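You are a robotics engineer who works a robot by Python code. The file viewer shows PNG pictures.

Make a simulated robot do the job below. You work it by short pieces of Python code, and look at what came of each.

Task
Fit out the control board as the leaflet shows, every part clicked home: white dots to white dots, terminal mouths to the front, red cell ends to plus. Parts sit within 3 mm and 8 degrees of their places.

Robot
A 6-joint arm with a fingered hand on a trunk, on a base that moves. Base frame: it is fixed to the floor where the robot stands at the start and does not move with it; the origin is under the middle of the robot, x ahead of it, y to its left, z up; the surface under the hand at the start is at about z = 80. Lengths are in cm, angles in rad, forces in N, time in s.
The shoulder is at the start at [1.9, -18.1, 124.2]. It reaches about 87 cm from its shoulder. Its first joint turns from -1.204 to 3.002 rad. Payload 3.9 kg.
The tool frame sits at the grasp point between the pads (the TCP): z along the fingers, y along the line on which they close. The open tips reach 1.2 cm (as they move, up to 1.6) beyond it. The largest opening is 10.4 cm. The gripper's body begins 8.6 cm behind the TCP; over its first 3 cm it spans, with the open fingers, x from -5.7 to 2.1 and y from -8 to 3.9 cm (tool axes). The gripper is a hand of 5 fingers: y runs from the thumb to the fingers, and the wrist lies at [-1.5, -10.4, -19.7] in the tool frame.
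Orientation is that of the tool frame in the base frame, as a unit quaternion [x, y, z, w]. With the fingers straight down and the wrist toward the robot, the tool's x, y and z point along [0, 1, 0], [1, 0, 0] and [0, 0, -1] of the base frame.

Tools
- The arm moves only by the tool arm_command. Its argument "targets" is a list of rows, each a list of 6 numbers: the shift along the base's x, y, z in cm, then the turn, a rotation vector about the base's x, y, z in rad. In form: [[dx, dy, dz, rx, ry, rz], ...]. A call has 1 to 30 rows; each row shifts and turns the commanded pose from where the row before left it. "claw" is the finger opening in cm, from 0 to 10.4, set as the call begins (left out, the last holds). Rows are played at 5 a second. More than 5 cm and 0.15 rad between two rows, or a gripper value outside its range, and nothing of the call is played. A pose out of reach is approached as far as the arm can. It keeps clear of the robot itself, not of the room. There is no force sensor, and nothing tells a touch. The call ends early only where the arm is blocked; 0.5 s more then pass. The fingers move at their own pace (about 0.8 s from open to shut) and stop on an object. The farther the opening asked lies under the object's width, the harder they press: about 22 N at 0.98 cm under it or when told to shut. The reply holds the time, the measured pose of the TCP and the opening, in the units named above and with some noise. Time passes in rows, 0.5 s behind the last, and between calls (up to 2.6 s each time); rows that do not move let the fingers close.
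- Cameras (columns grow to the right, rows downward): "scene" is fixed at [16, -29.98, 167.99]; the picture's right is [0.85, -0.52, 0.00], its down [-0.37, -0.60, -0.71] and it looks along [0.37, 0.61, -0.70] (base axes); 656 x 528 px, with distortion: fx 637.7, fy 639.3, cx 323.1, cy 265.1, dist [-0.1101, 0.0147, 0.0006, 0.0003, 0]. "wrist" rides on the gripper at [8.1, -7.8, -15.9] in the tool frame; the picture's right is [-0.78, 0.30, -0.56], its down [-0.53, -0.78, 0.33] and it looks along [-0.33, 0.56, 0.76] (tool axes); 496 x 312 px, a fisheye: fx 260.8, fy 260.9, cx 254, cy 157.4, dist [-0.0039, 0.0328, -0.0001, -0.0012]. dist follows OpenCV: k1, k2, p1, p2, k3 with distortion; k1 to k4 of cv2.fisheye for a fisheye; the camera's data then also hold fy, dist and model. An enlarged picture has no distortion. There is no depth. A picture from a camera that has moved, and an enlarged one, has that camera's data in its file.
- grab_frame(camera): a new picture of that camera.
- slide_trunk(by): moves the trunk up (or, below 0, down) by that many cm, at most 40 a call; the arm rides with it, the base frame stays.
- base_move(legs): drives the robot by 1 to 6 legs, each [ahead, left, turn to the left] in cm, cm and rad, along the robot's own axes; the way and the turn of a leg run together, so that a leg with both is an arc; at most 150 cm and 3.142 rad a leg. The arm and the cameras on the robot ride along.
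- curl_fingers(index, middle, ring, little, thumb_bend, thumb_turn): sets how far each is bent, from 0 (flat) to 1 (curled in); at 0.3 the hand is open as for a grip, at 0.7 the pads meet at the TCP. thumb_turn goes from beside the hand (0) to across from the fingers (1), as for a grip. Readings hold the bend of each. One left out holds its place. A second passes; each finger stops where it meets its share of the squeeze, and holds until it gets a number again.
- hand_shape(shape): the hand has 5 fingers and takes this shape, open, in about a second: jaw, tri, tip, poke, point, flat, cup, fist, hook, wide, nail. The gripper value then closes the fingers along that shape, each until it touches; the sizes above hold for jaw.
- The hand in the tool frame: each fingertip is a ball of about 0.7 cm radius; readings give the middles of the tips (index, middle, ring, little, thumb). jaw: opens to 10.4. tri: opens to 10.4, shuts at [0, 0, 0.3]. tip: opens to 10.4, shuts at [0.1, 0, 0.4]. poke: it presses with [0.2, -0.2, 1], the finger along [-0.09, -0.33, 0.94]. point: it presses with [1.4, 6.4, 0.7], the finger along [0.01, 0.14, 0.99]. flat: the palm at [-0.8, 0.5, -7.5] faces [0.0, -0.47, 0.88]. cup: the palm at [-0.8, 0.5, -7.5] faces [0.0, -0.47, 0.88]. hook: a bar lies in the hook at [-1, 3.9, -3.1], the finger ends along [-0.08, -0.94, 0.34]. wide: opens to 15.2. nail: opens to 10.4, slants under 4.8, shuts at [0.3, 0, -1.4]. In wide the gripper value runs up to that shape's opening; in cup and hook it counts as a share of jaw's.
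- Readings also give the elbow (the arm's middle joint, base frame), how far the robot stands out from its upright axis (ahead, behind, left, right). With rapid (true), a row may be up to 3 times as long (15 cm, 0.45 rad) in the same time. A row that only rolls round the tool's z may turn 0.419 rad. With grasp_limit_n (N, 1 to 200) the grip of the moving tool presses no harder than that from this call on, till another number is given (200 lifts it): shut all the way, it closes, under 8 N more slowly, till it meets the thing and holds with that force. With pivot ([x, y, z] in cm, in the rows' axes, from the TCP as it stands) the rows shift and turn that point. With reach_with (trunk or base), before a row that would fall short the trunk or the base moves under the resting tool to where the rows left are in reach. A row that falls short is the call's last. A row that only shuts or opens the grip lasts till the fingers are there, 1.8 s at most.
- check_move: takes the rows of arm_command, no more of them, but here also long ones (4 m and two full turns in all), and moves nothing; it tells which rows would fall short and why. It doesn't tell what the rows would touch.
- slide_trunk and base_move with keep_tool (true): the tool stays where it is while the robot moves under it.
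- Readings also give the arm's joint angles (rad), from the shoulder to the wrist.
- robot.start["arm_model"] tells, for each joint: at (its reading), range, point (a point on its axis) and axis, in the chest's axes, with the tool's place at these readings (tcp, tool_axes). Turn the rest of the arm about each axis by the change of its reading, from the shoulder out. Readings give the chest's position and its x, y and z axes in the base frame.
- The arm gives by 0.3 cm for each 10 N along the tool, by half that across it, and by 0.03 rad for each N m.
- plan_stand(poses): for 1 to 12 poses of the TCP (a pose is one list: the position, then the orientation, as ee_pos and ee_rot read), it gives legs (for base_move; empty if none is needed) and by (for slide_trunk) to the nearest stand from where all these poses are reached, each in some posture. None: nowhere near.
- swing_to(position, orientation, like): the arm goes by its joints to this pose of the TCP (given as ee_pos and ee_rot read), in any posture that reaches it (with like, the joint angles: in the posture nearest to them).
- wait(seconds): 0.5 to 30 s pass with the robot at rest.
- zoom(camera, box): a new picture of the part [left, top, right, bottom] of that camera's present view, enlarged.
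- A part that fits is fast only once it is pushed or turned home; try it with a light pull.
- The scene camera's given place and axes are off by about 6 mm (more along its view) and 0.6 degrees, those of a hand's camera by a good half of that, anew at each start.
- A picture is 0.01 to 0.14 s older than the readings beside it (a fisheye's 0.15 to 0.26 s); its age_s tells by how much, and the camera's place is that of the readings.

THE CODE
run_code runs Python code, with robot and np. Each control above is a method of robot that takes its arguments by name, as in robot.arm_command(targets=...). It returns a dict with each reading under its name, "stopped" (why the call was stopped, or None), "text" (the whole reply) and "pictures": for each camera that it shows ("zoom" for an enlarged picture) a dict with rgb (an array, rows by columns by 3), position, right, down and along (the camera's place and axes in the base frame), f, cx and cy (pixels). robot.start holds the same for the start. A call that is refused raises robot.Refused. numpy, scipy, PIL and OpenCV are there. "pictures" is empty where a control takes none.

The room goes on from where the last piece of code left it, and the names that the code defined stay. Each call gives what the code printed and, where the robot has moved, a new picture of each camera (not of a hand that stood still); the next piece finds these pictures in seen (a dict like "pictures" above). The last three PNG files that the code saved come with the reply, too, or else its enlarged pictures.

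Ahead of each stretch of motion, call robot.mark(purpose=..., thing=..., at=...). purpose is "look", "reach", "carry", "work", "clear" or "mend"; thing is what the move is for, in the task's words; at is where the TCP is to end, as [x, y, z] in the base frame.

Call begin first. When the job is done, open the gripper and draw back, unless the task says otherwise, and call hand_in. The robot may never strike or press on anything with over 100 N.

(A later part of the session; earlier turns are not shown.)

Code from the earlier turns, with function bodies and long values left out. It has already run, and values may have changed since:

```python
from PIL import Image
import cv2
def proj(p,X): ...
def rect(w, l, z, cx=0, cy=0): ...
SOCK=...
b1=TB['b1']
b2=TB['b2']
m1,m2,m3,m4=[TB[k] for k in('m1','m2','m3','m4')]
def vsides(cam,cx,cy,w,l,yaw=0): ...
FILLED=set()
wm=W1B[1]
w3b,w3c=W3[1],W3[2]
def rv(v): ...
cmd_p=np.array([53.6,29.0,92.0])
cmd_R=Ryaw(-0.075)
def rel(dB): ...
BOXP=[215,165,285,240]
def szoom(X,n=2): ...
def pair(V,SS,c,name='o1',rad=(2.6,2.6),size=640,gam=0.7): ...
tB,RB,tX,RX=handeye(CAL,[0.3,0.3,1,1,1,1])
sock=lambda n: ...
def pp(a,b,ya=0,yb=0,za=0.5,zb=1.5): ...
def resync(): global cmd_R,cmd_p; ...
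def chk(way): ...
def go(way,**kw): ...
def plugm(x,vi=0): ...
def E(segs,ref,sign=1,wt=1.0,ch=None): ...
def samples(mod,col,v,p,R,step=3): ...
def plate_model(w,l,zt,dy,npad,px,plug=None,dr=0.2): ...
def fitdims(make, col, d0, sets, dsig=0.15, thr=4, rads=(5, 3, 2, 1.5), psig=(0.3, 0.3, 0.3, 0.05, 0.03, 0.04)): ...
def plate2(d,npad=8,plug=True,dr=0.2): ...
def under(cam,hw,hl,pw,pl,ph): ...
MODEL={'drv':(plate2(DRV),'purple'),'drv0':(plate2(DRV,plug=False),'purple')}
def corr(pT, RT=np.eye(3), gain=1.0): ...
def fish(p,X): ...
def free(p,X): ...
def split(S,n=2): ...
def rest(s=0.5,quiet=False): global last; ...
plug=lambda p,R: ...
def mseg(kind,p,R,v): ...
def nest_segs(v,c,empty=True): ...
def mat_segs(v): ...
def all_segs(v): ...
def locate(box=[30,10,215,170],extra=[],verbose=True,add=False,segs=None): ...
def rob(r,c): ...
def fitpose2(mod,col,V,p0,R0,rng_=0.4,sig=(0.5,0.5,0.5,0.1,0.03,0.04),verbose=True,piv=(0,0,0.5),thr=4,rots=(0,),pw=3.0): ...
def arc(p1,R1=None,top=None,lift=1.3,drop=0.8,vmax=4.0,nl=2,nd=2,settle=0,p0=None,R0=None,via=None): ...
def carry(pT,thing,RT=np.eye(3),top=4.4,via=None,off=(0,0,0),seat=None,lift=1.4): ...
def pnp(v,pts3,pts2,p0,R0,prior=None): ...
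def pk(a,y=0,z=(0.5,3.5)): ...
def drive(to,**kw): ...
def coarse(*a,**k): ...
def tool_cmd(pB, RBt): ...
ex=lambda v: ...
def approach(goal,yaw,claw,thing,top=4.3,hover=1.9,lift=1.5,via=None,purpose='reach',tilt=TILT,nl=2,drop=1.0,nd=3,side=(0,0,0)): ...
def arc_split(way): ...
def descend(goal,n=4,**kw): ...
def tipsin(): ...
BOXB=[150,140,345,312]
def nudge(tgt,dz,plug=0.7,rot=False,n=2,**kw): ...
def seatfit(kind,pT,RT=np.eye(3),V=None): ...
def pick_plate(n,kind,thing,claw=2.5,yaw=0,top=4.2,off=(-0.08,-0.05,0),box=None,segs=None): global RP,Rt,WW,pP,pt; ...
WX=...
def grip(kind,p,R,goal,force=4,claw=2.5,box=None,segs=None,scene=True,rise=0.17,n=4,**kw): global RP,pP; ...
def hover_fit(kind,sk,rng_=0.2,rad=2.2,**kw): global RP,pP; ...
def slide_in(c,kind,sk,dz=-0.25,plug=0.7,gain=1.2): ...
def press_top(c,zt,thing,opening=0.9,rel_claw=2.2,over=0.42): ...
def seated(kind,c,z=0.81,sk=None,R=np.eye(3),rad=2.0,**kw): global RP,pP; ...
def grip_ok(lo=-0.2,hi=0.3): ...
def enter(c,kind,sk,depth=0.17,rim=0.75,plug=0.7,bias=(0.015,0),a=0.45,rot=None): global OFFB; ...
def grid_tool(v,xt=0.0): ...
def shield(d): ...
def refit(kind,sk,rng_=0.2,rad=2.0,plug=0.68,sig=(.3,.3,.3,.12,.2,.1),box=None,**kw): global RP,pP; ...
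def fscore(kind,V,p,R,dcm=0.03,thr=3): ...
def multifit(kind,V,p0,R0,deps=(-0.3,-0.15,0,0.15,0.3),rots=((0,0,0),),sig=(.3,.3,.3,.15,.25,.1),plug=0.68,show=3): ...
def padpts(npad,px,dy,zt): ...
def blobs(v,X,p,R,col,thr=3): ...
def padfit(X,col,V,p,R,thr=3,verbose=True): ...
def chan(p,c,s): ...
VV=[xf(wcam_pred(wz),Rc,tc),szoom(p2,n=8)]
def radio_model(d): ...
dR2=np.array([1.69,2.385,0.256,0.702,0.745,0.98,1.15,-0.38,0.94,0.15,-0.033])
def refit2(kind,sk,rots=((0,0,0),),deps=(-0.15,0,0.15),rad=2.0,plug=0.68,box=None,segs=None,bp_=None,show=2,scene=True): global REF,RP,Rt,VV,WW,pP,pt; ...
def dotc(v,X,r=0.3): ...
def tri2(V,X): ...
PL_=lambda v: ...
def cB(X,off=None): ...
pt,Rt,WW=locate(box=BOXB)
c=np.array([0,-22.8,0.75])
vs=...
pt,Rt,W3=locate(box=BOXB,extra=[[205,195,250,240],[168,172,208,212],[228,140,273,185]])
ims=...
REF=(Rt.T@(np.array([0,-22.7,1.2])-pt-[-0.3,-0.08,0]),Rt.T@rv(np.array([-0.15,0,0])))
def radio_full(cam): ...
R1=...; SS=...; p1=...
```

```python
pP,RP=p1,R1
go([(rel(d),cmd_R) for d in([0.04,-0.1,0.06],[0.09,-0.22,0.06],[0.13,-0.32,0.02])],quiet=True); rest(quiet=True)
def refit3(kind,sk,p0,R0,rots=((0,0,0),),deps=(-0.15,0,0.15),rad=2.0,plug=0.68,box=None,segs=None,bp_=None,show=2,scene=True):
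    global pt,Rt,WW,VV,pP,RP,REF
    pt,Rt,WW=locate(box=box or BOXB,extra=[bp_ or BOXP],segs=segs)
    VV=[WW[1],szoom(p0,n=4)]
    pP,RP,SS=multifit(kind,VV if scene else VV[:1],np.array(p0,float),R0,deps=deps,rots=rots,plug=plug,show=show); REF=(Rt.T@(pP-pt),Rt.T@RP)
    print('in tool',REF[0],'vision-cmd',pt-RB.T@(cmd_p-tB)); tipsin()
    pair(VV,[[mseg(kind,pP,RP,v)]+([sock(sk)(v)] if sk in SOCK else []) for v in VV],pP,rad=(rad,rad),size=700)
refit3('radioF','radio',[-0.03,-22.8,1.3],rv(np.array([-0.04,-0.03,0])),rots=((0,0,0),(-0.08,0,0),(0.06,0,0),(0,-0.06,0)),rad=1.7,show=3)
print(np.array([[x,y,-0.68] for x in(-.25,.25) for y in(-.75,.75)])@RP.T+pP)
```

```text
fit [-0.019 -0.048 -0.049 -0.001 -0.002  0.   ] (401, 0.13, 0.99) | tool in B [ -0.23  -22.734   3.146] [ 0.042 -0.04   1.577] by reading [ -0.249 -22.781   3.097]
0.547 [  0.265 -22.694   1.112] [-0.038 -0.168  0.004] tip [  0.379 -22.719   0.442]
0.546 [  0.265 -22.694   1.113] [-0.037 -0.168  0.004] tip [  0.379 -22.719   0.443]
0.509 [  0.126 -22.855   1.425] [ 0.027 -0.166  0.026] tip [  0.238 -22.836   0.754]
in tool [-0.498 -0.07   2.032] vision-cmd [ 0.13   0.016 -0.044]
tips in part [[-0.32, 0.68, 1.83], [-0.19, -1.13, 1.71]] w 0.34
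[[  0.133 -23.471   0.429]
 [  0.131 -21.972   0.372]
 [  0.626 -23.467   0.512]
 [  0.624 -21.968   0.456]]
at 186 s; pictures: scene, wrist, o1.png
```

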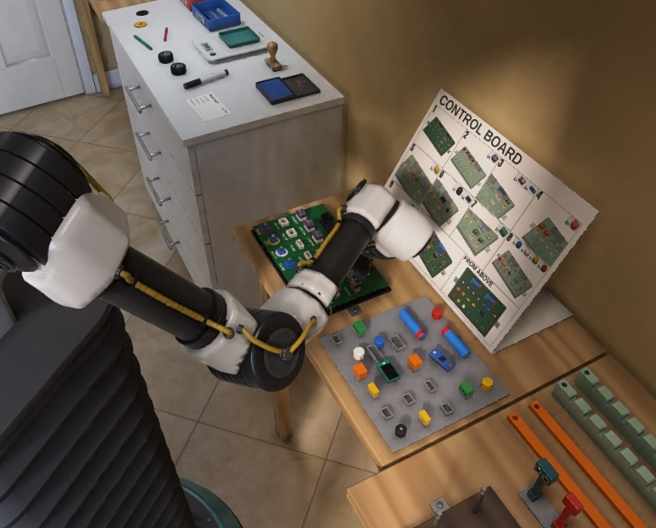

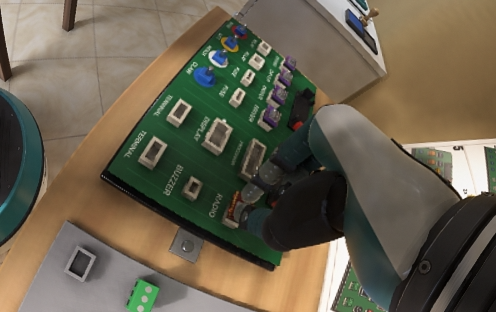

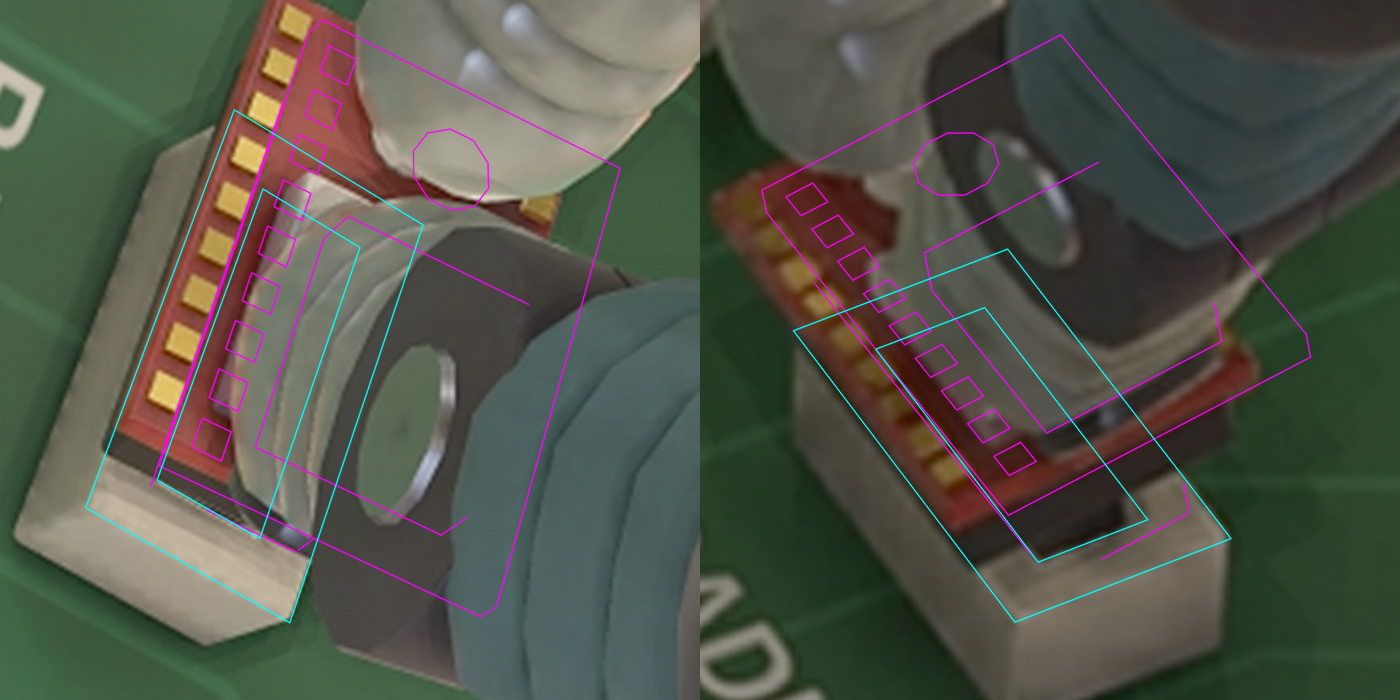

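```python
pP,RP,SS=multifit('radioN',VV,np.array([-0.12,-22.78,1.18]),rv(np.array([-0.04,-0.17,0])),rots=((0,0,0),(-0.06,0,0),(0,0.06,0)),deps=(-0.15,0,0.15),show=4)
print(np.array([[x,y,-0.68] for x in(-.25,.25) for y in(-.75,.75)])@RP.T+pP); tipsin()
pair(VV,[[SS[i],sock('radio')(v)] for i,v in enumerate(VV)],pP,rad=(1.7,1.7),size=700)
```

```text
0.887 [ -0.039 -22.561   0.887] [-0.05  -0.024 -0.003] tip [ -0.022 -22.595   0.208]
0.887 [ -0.039 -22.561   0.887] [-0.05  -0.024 -0.003] tip [ -0.022 -22.595   0.208]
0.886 [ -0.039 -22.561   0.885] [-0.05  -0.023 -0.003] tip [ -0.023 -22.595   0.206]
0.885 [ -0.028 -22.556   0.883] [-0.05  -0.035 -0.003] tip [ -0.005 -22.59    0.204]
[[ -0.275 -23.343   0.239]
 [ -0.269 -21.845   0.165]
 [  0.225 -23.345   0.251]
 [  0.231 -21.847   0.177]]
tips in part [[-0.27, 0.52, 1.98], [-0.12, -1.29, 1.87]] w 0.34
at 186 s; pictures: o1.png
```

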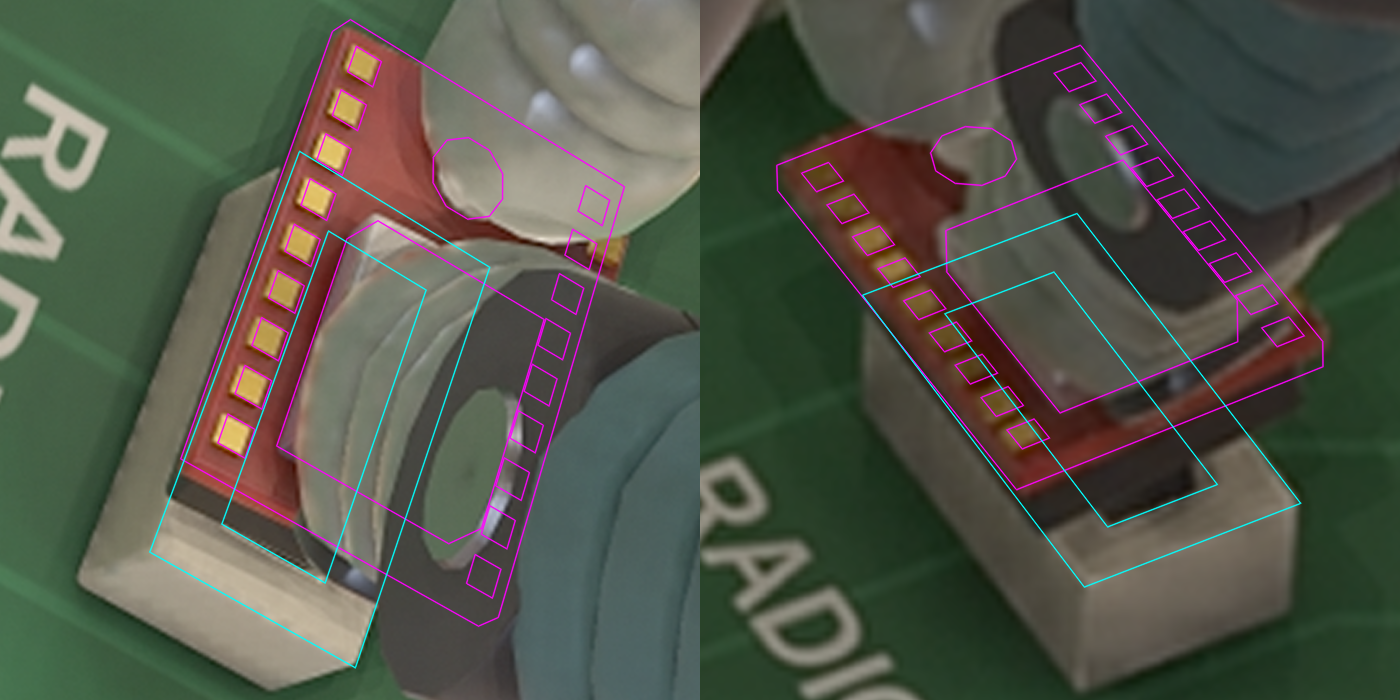

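```python
go([(rel(d),cmd_R) for d in([0.12,0,-0.03],[0.23,0,-0.06],[0.25,0.1,0.22],[0.25,0.55,0.2],[0.25,0.58,-0.05],[0.25,0.58,-0.28])],quiet=True); rest(quiet=True)
def bestfit(kind,V,cands_,dcm=0.04):
    out=sorted([(fscore(kind,V,np.array(p,float),rv(np.array(r,float)),dcm),p,r) for p,r in cands_],key=lambda o:-o[0])
    for o in out[:4]: print(round(o[0],3),np.round(o[1],2),np.round(o[2],2))
    return np.array(out[0][1],float),rv(np.array(out[0][2],float))
def insock(kind,sk,zs=np.arange(0.8,1.46,0.04),rs=(-0.2,-0.15,-0.1,-0.05,0,0.05,0.1,0.15),ps=(-0.15,-0.1,-0.05,0,0.05,0.1,0.15),plug=0.68,rad=1.8,box=None):
    global pt,Rt,WW,VV,pP,RP
    c=SOCK[sk][:2]; pt,Rt,WW=locate(box=box or BOXB,extra=[BOXP]); VV=[WW[1],szoom([c[0],c[1],1.2],n=4)]
    C=[]
    for z in zs:
        d=0.75-(z-plug)
        for r in rs:
            for q in ps:
                if abs(r)*d>0.11 or abs(q)*d>0.11: continue
                C.append((np.array([c[0],c[1],0.75-d/2])+rv(np.array([q,r,0]))@[0,0,plug-d/2],(q,r,0)))
    pP,RP=bestfit(kind,VV,C)
    pP,RP,SS=fitpose2(*MODEL[kind],VV,pP,RP,rng_=0,sig=(.04,.04,.04,.03,.03,.03),thr=4)
    print('vision-cmd',pt-RB.T@(cmd_p-tB)); tipsin()
    pair(VV,[[SS[i],sock(sk)(v)] for i,v in enumerate(VV)],pP,rad=(rad,rad),size=700)
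insock('radioN','radio',zs=np.arange(0.8,1.35,0.05))
```

```text
fit [-0.044  0.006  0.104 -0.001 -0.002  0.001] (438, 0.15, 0.97) | tool in B [  0.094 -22.383   3.143] [ 0.03  -0.041  1.576] by reading [  0.051 -22.377   3.247]
1.076 [  0.   -22.77   1.25] [-0.05  0.    0.  ]
1.055 [  0.03 -22.77   1.2 ] [-0.05  0.05  0.  ]
0.99 [  0.03 -22.77   1.15] [-0.05  0.05  0.  ]
0.99 [  0.03 -22.75   1.1 ] [-0.1   0.05  0.  ]
part [  0.025 -22.776   1.259] rot [-0.065  0.008  0.011] | seen [0.44, 0.4] med 0.34
vision-cmd [ 0.204 -0.213  0.233]
tips in part [[-0.05, 1.07, 1.64], [0.22, -0.78, 1.48]] w 0.19
at 188 s; pictures: scene, wrist, o1.png
```

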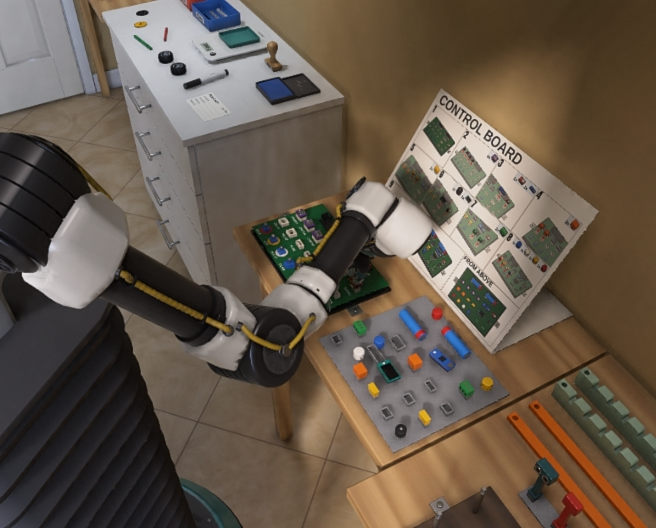

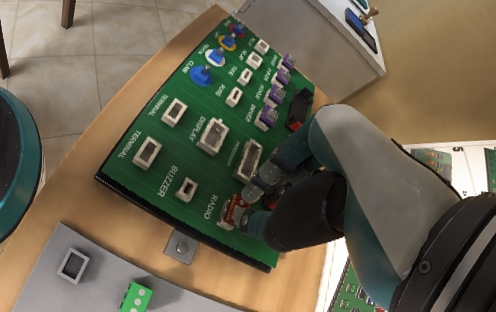

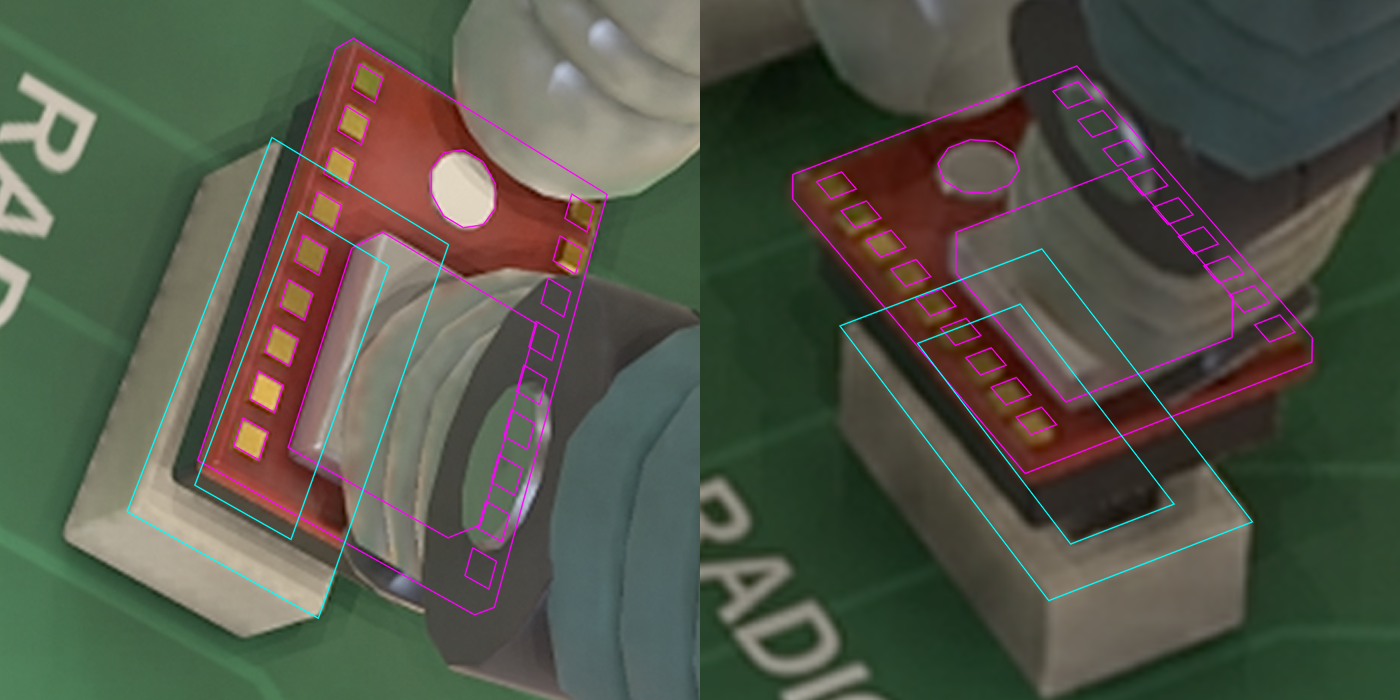

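```python
go([(rel(d),cmd_R) for d in([-0.04,-0.12,0.03],[-0.07,-0.2,0.0],[-0.07,-0.2,-0.15])],quiet=True); rest(quiet=True)
insock('radioN','radio',zs=np.arange(0.8,1.35,0.05),rs=(-0.1,-0.05,0,0.05,0.1),ps=(-0.1,-0.05,0,0.05,0.1))
```

```text
fit [ 0.07   0.08   0.021 -0.001 -0.002 -0.   ] (426, 0.14, 0.97) | tool in B [  0.061 -22.591   3.066] [ 0.03  -0.041  1.575] by reading [  0.131 -22.511   3.087]
0.98 [ -0.06 -22.77   1.25] [-0.05 -0.1   0.  ]
0.961 [ -0.05 -22.75   1.14] [-0.1 -0.1  0. ]
0.936 [ -0.06 -22.77   1.2 ] [-0.05 -0.1   0.  ]
0.888 [ -0.03 -22.75   1.1 ] [-0.1  -0.05  0.  ]
part [ -0.077 -22.776   1.228] rot [-0.042 -0.097  0.007] | seen [0.39, 0.55] med 0.28
vision-cmd [ 0.241 -0.221  0.306]
tips in part [[0.17, 0.9, 1.55], [0.26, -0.7, 1.44]] w 0.27
at 189 s; pictures: scene, wrist, o1.png
```

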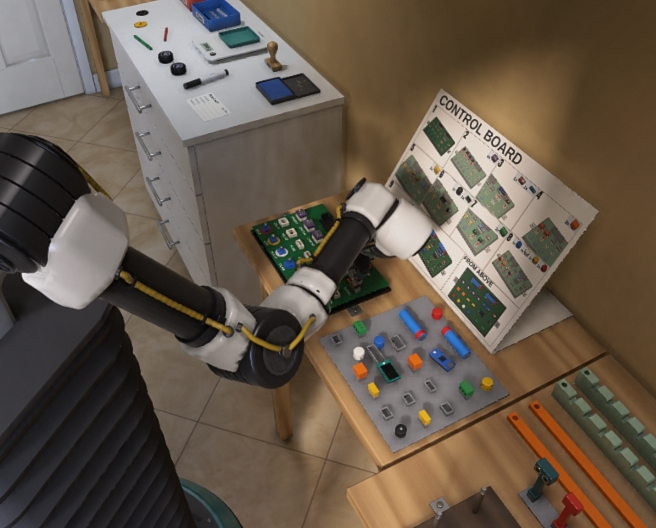

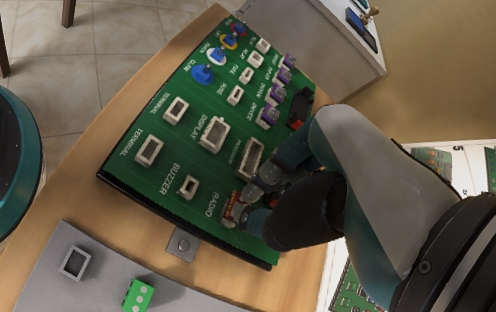

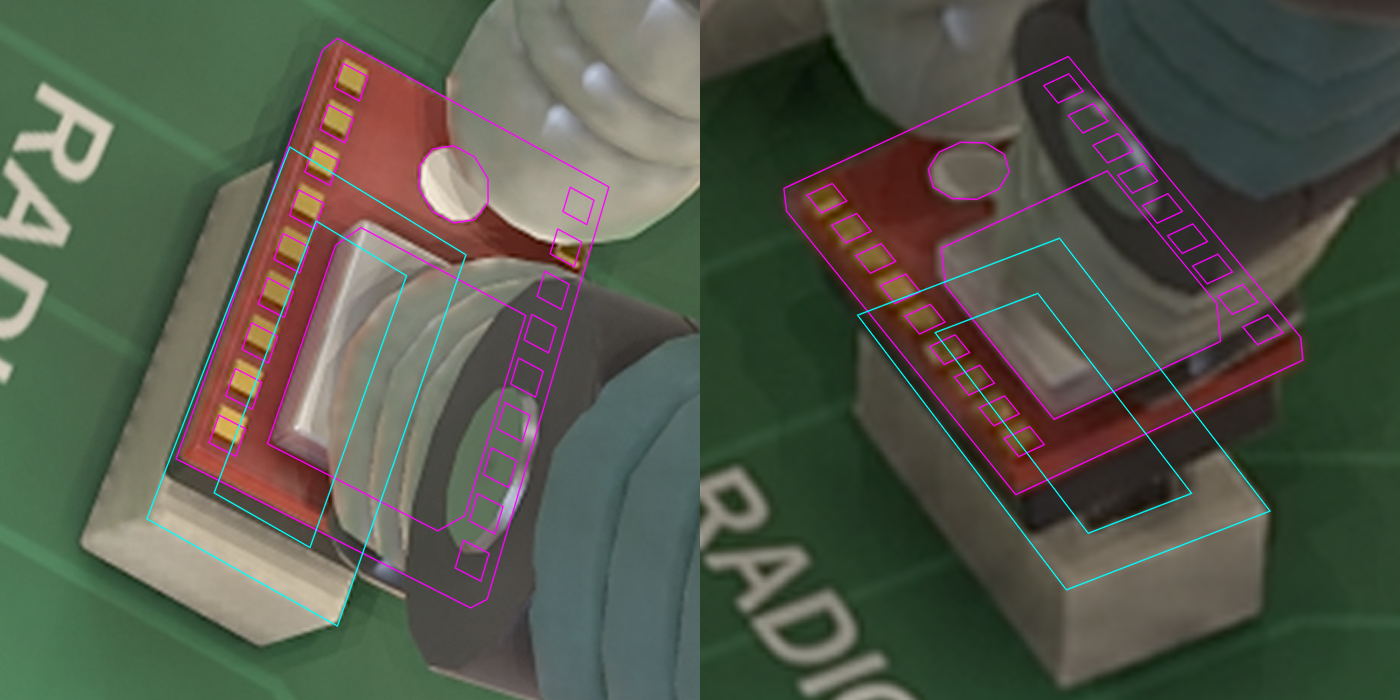

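```python
print('cmd in B',RB.T@(cmd_p-tB))
OFFR=np.array([0.2,0.04,-0.045])
W=[[0.04,-22.4,3.25],[0.04,-22.55,3.55],[0.04,-23.15,3.55],[0.04,-23.22,3.35],[0.04,-23.22,3.0],[0.04,-23.22,2.7],[0.04,-23.22,2.55]]
go([(cB(x,OFFR),cmd_R) for x in W],quiet=True); rest(quiet=True)
insock('radioN','radio',zs=np.arange(0.8,1.35,0.05),rs=(-0.1,-0.05,0,0.05,0.1),ps=(-0.1,-0.05,0,0.05,0.1))
```

```text
cmd in B [ -0.18 -22.37   2.76]
fit [-0.156  0.02   0.052 -0.001 -0.002  0.   ] (376, 0.13, 1.0) | tool in B [ -0.082 -23.201   2.895] [ 0.038 -0.045  1.577] by reading [ -0.238 -23.182   2.947]
0.758 [ -0.05 -22.8    1.1 ] [ 0.  -0.1  0. ]
0.733 [ -0.05 -22.8    1.05] [ 0.  -0.1  0. ]
0.706 [ -0.05 -22.83   1.15] [ 0.05 -0.1   0.  ]
0.694 [ -0.05 -22.78   1.05] [-0.05 -0.1   0.  ]
part [ -0.061 -22.785   1.096] rot [-0.001 -0.113 -0.016] | seen [0.39, 0.41] med 0.27
vision-cmd [0.078 0.059 0.3  ]
tips in part [[-0.02, 0.46, 1.37], [0.15, -1.24, 1.44]] w 0.55
at 192 s; pictures: scene, wrist, o1.png
```

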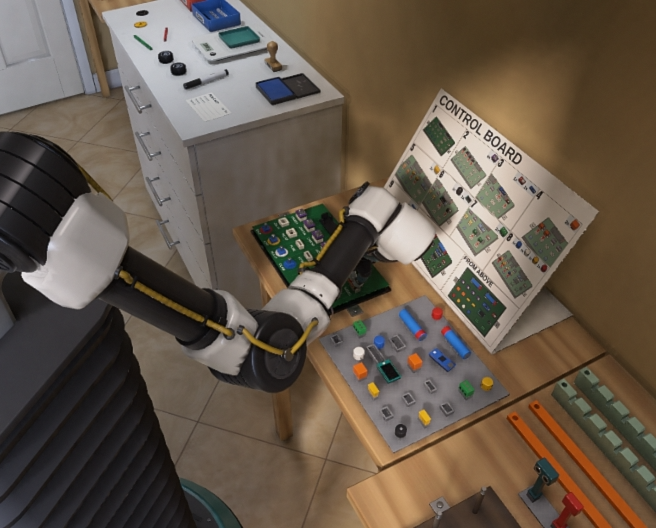

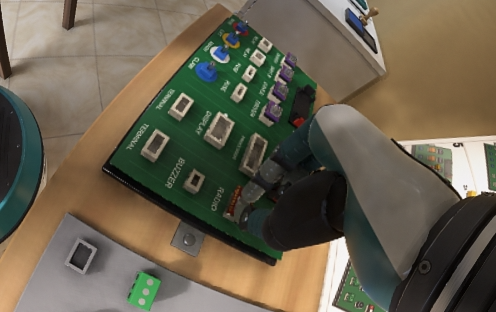

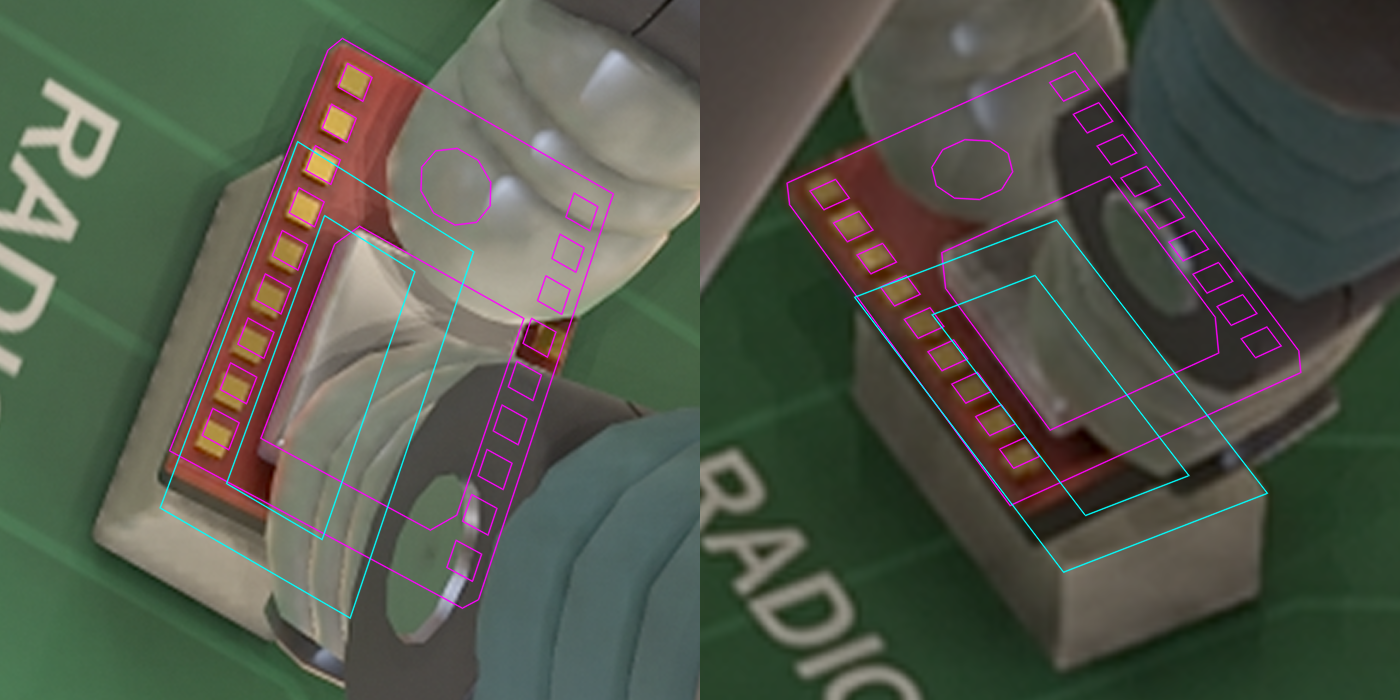

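```python
go([(rel(d),cmd_R) for d in([0.08,0,0.0],[0.17,0.02,-0.04],[0.2,0.03,-0.12])],quiet=True); rest(quiet=True)
insock('radioN','radio',zs=np.arange(0.8,1.25,0.05),rs=(-0.1,-0.05,0,0.05,0.1),ps=(-0.05,0,0.05))
```

```text
fit [-0.049 -0.003  0.096 -0.002 -0.001  0.   ] (388, 0.13, 0.99) | tool in B [  0.163 -23.202   2.751] [ 0.038 -0.043  1.577] by reading [  0.114 -23.205   2.847]
0.717 [  0.02 -22.82   0.95] [0.05 0.05 0.  ]
0.717 [  0.02 -22.82   0.9 ] [0.05 0.05 0.  ]
0.673 [  0.04 -22.82   0.85] [0.05 0.1  0.  ]
0.669 [  0.04 -22.82   0.9 ] [0.05 0.1  0.  ]
part [  0.019 -22.81    0.955] rot [ 0.061  0.045 -0.003] | seen [0.32, 0.41] med 0.32
vision-cmd [0.123 0.028 0.276]
tips in part [[-0.18, 0.24, 1.63], [0.13, -0.94, 1.63]] w 0.48
at 193 s; pictures: scene, wrist, o1.png
```

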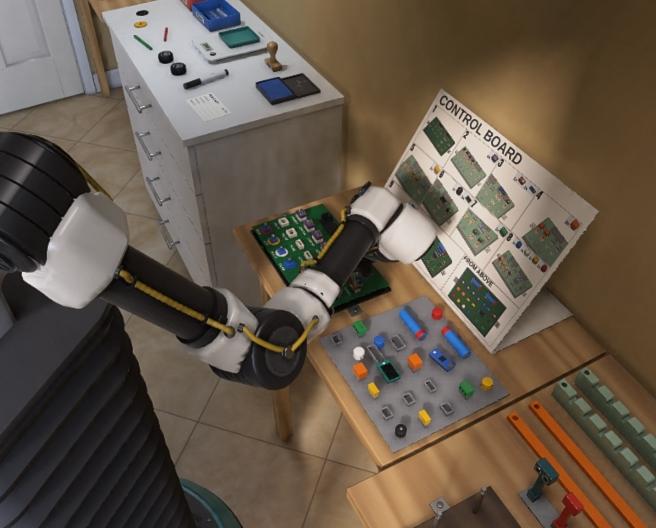

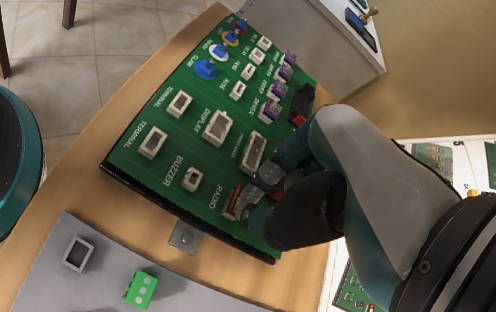

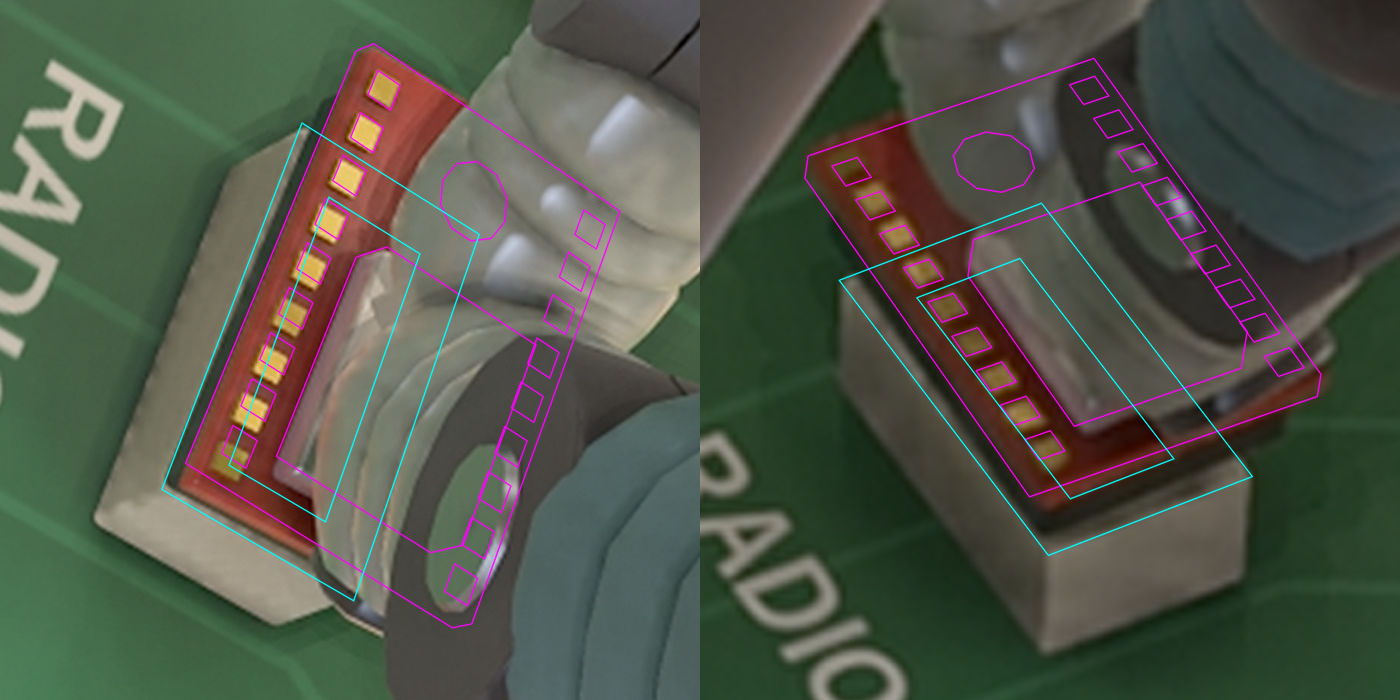

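```python
go([(rel(d),cmd_R) for d in([-0.02,0.12,-0.03],[-0.05,0.25,-0.1],[-0.06,0.32,-0.18])],quiet=True); rest(quiet=True)
insock('radioN','radio',zs=np.arange(0.75,1.15,0.05),rs=(-0.1,-0.05,0,0.05,0.1),ps=(-0.05,0,0.05,0.1,0.15))
```

```text
fit [-0.048  0.079  0.088 -0.001 -0.001 -0.   ] (394, 0.11, 0.98) | tool in B [  0.198 -22.96    2.579] [ 0.04  -0.043  1.577] by reading [  0.15  -22.881   2.667]
0.836 [  0.   -22.87   1.04] [0.15 0.   0.  ]
0.823 [  0.02 -22.84   0.95] [0.1  0.05 0.  ]
0.82 [  0.   -22.85   1.  ] [0.1 0.  0. ]
0.82 [  0.   -22.88   1.09] [0.15 0.   0.  ]
part [  0.001 -22.884   1.036] rot [0.135 0.003 0.004] | seen [0.34, 0.51] med 0.29
vision-cmd [ 0.218 -0.05   0.284]
tips in part [[-0.05, 0.49, 1.16], [0.25, -0.75, 1.25]] w 0.39
at 195 s; pictures: scene, wrist, o1.png
```

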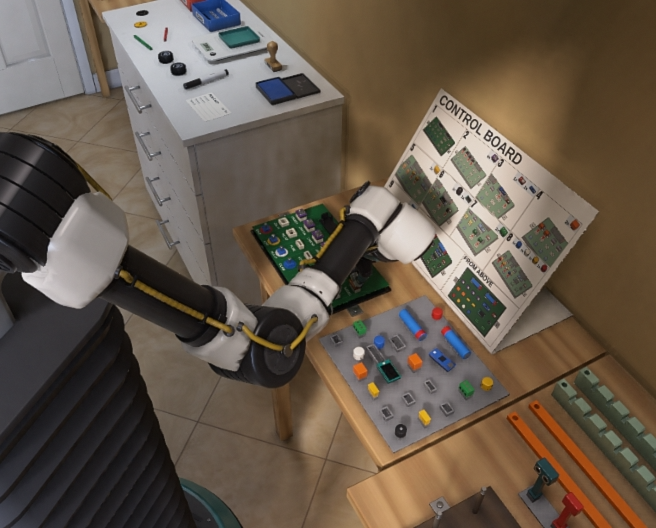

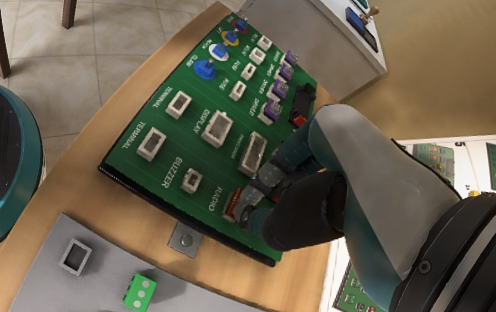

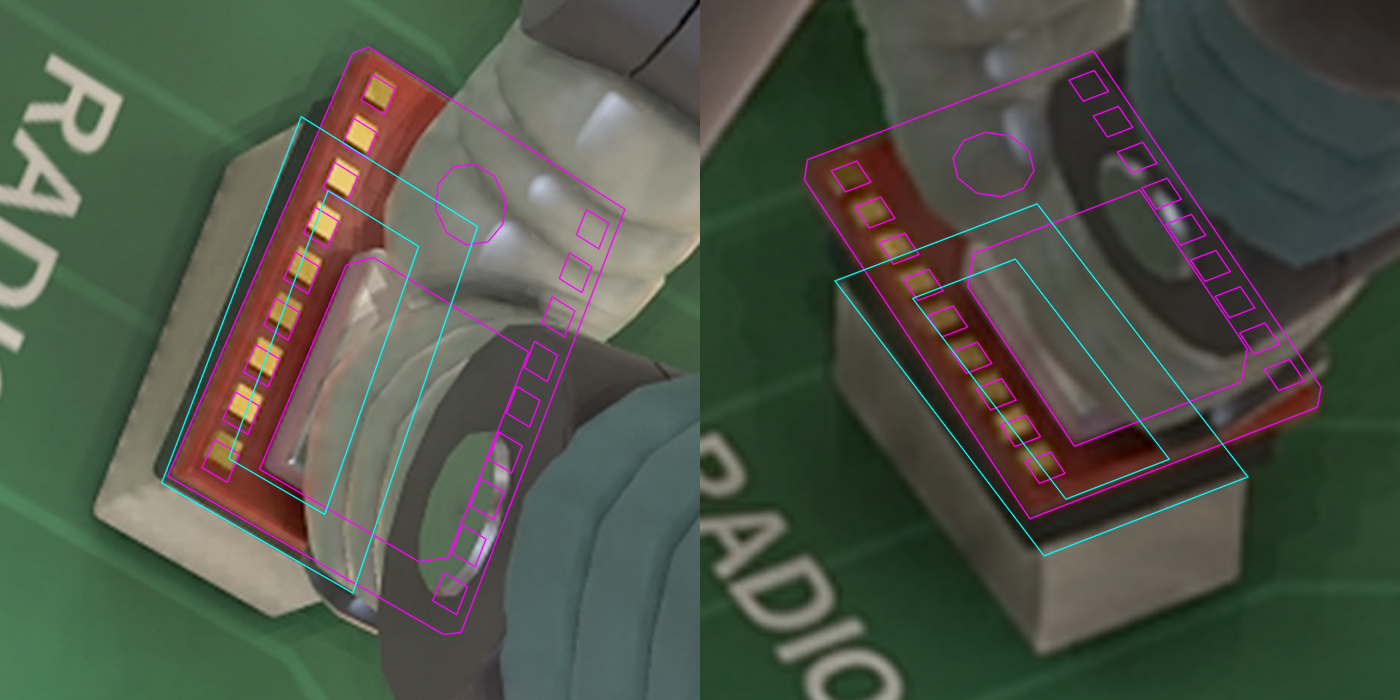

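```python
pS=np.array([0,-22.8,0.80])
pair(VV,[[mseg('radioN',pS,np.eye(3),v),sock('radio')(v)] for v in VV],pS+[0,0,0.3],rad=(1.8,1.8),size=700,name='o1')
pair(VV,[[],[]],pS+[0,0,0.3],rad=(1.8,1.8),size=700,name='o2',gam=0.5)
for z,q in((0.8,0),(0.85,0.05),(0.9,0.08),(0.95,0.1)):
    a,b,_=fitpose2(*MODEL['radioN'],VV,np.array([0,-22.8-q*0.4,z]),rv(np.array([q,0,0])),rng_=0,sig=(.05,.05,.1,.05,.03,.03),thr=4); print(fscore('radioN',VV,a,b))
```

```text
part [  0.046 -22.798   0.869] rot [ 0.051  0.008 -0.003] | seen [0.17, 0.36] med 0.39
0.7012523083364
part [  0.047 -22.823   0.917] rot [ 0.084  0.006 -0.01 ] | seen [0.35, 0.46] med 0.36
0.8023934290755925
part [  0.036 -22.839   0.946] rot [ 0.088  0.007 -0.013] | seen [0.39, 0.47] med 0.31
0.8106605501921282
part [  0.026 -22.85    0.975] rot [ 0.092  0.004 -0.012] | seen [0.38, 0.46] med 0.24
0.8118007905898457
at 195 s; pictures: o1.png, o2.png
```

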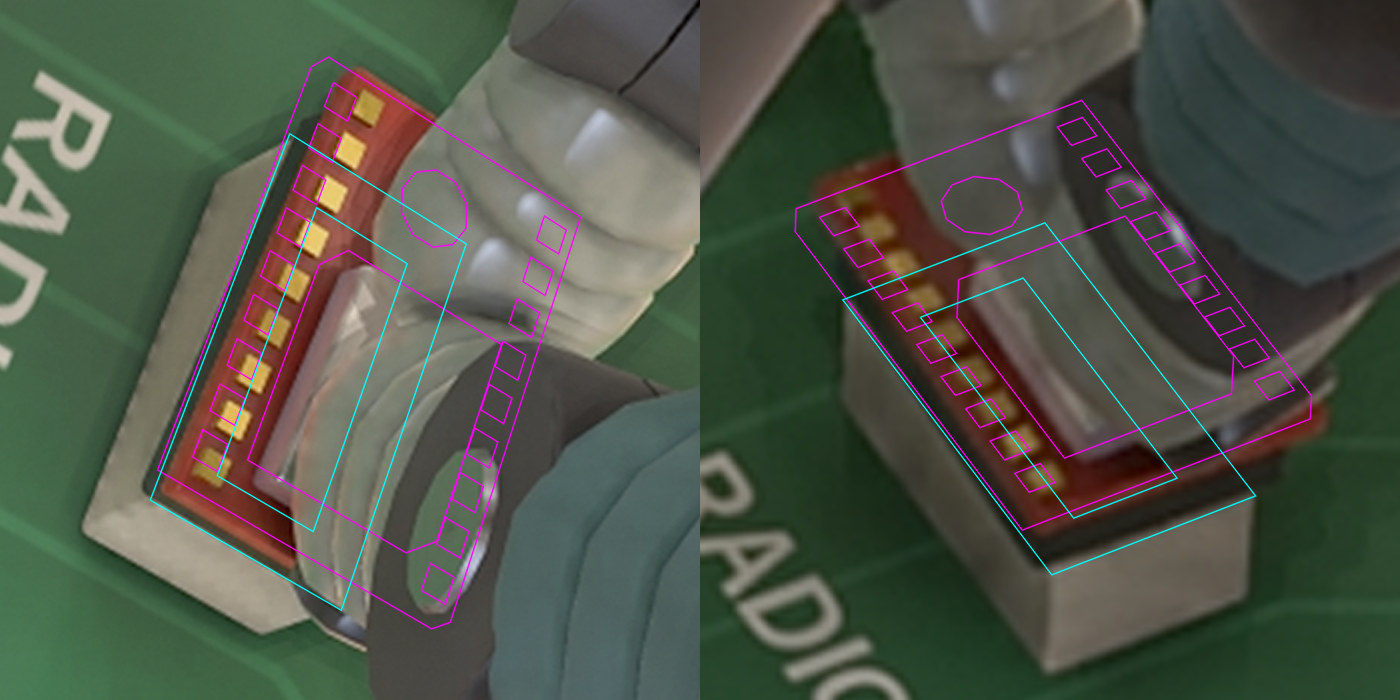

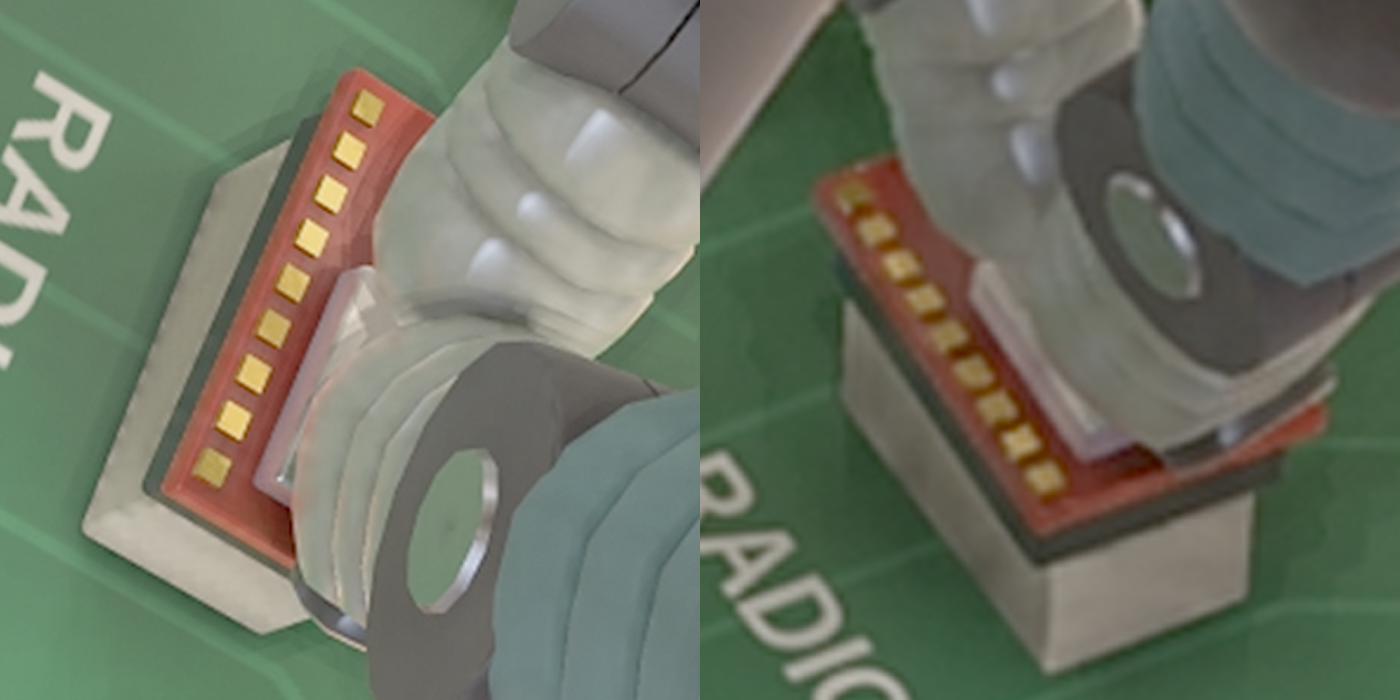

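```python
go([(rel(d),cmd_R) for d in([-0.03,0.15,0.0],[-0.08,0.3,-0.08],[-0.1,0.4,-0.16])],quiet=True); rest(quiet=True)
insock('radioN','radio',zs=np.arange(0.75,1.1,0.05),rs=(-0.05,0,0.05),ps=(-0.1,-0.05,0,0.05,0.1))
```

```text
fit [-0.041  0.08   0.132 -0.001 -0.002  0.002] (401, 0.13, 0.99) | tool in B [  0.112 -22.726   2.575] [ 0.032 -0.042  1.577] by reading [  0.071 -22.646   2.707]
0.926 [  0.   -22.82   0.85] [0.05 0.   0.  ]
0.913 [  0.   -22.82   0.9 ] [0.05 0.   0.  ]
0.904 [  0.  -22.8   0.8] [0 0 0]
0.89 [  0.02 -22.8    0.75] [0.   0.05 0.  ]
part [ -0.007 -22.808   0.854] rot [0.063 0.007 0.024] | seen [0.34, 0.54] med 0.36
vision-cmd [ 0.232 -0.216  0.44 ]
tips in part [[0.01, 0.76, 1.36], [0.12, -0.69, 1.42]] w 0.16
at 197 s; pictures: scene, wrist, o1.png
```

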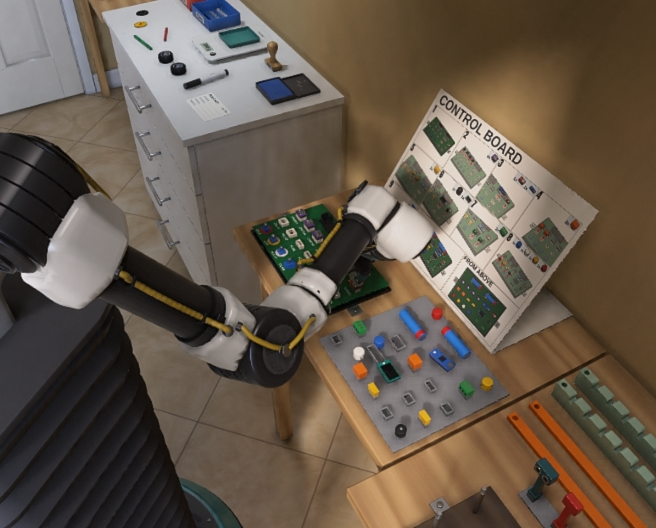

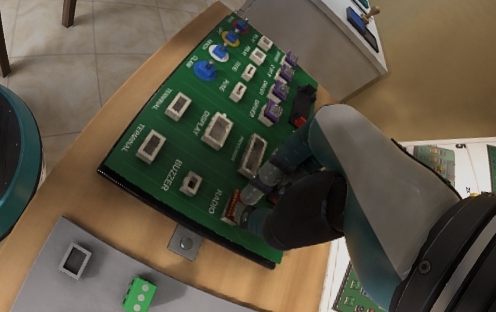

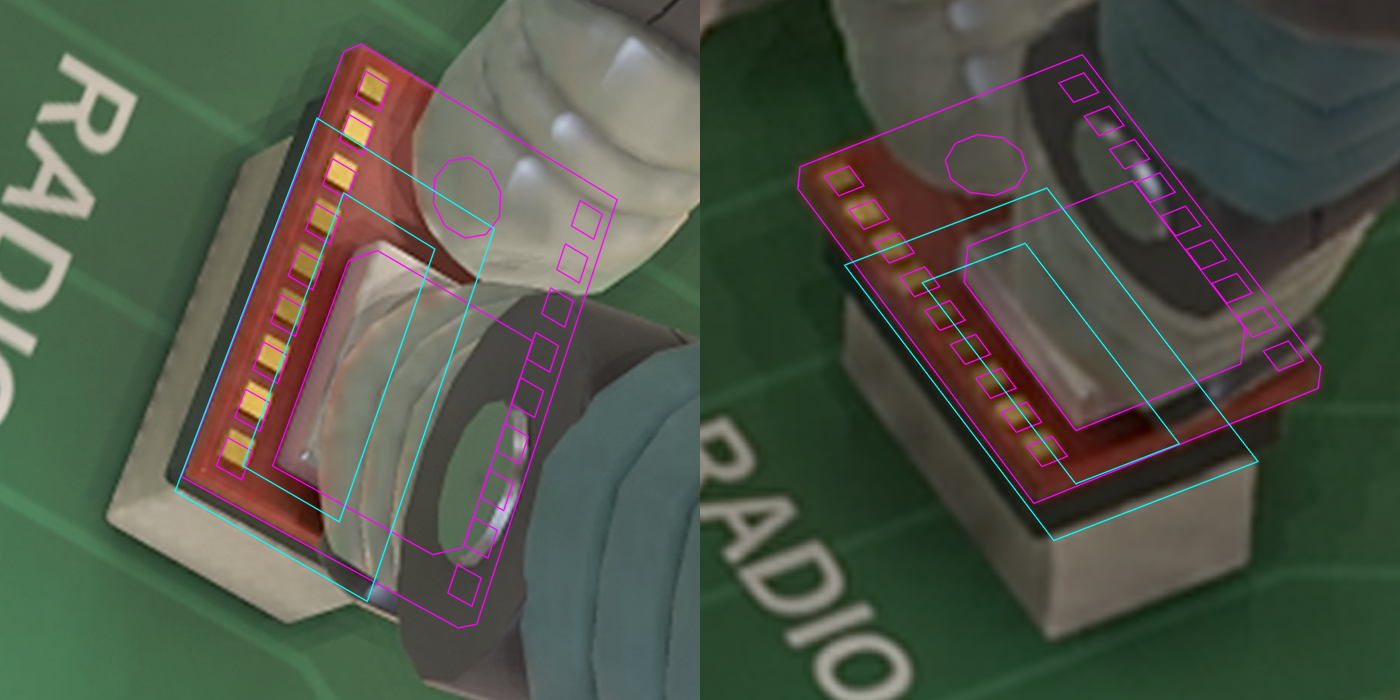

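```python
a,b,_=fitpose2(*MODEL['radioN'],VV,pS,np.eye(3),rng_=0,sig=(.1,.1,.1,.004,.004,.02),thr=4); print(fscore('radioN',VV,a,b))
pair(VV,[[mseg('radioN',pS,np.eye(3),v)] for v in VV],pS+[0,0,0.3],rad=(1.8,1.8),size=700,name='o1')
```

```text
part [  0.011 -22.793   0.824] rot [ 0. -0.  0.] | seen [0.4, 0.47] med 0.29
0.8390229027053937
at 197 s; pictures: o1.png
```

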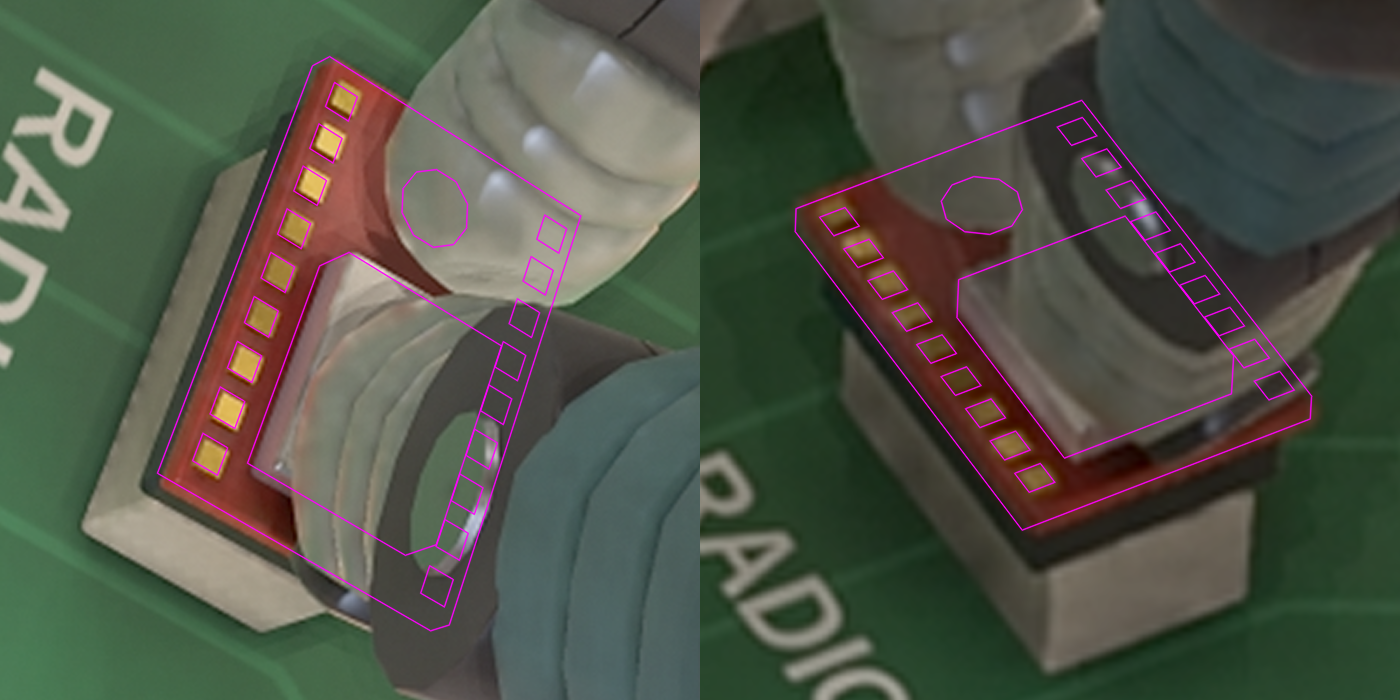

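```python
FILLED.add('radio')
def inview(v,c,m=25):
    uv=proj(v,np.array(c,float))[0]; return m<uv[0]<v['rgb'].shape[1]-m and m<uv[1]<v['rgb'].shape[0]-m
cP=np.array([4.84,-44.11,0.2]); cD=np.array([-4.27,-41.88,0.2])
zP=szoom(cP,n=8); zD=szoom(cD,n=8)
print([inview(v,cP) for v in [wm,w3b,w3c]+[WX[i] for i in(1,2,3,4)]],[inview(v,cD) for v in [wm,w3b,w3c]+[WX[i] for i in(1,2,3,4)]])
pair([zP,WX[2]],[[],[]],cP,rad=(3,3),size=750,name='o1')
pair([zD,WX[1]],[[],[]],cD,rad=(3,3),size=750,name='o2')
```

```text
[np.True_, np.False_, np.True_, np.False_, np.True_, np.False_, np.False_] [np.True_, np.False_, np.False_, np.True_, np.False_, np.False_, np.False_]
at 197 s; pictures: o1.png, o2.png
```

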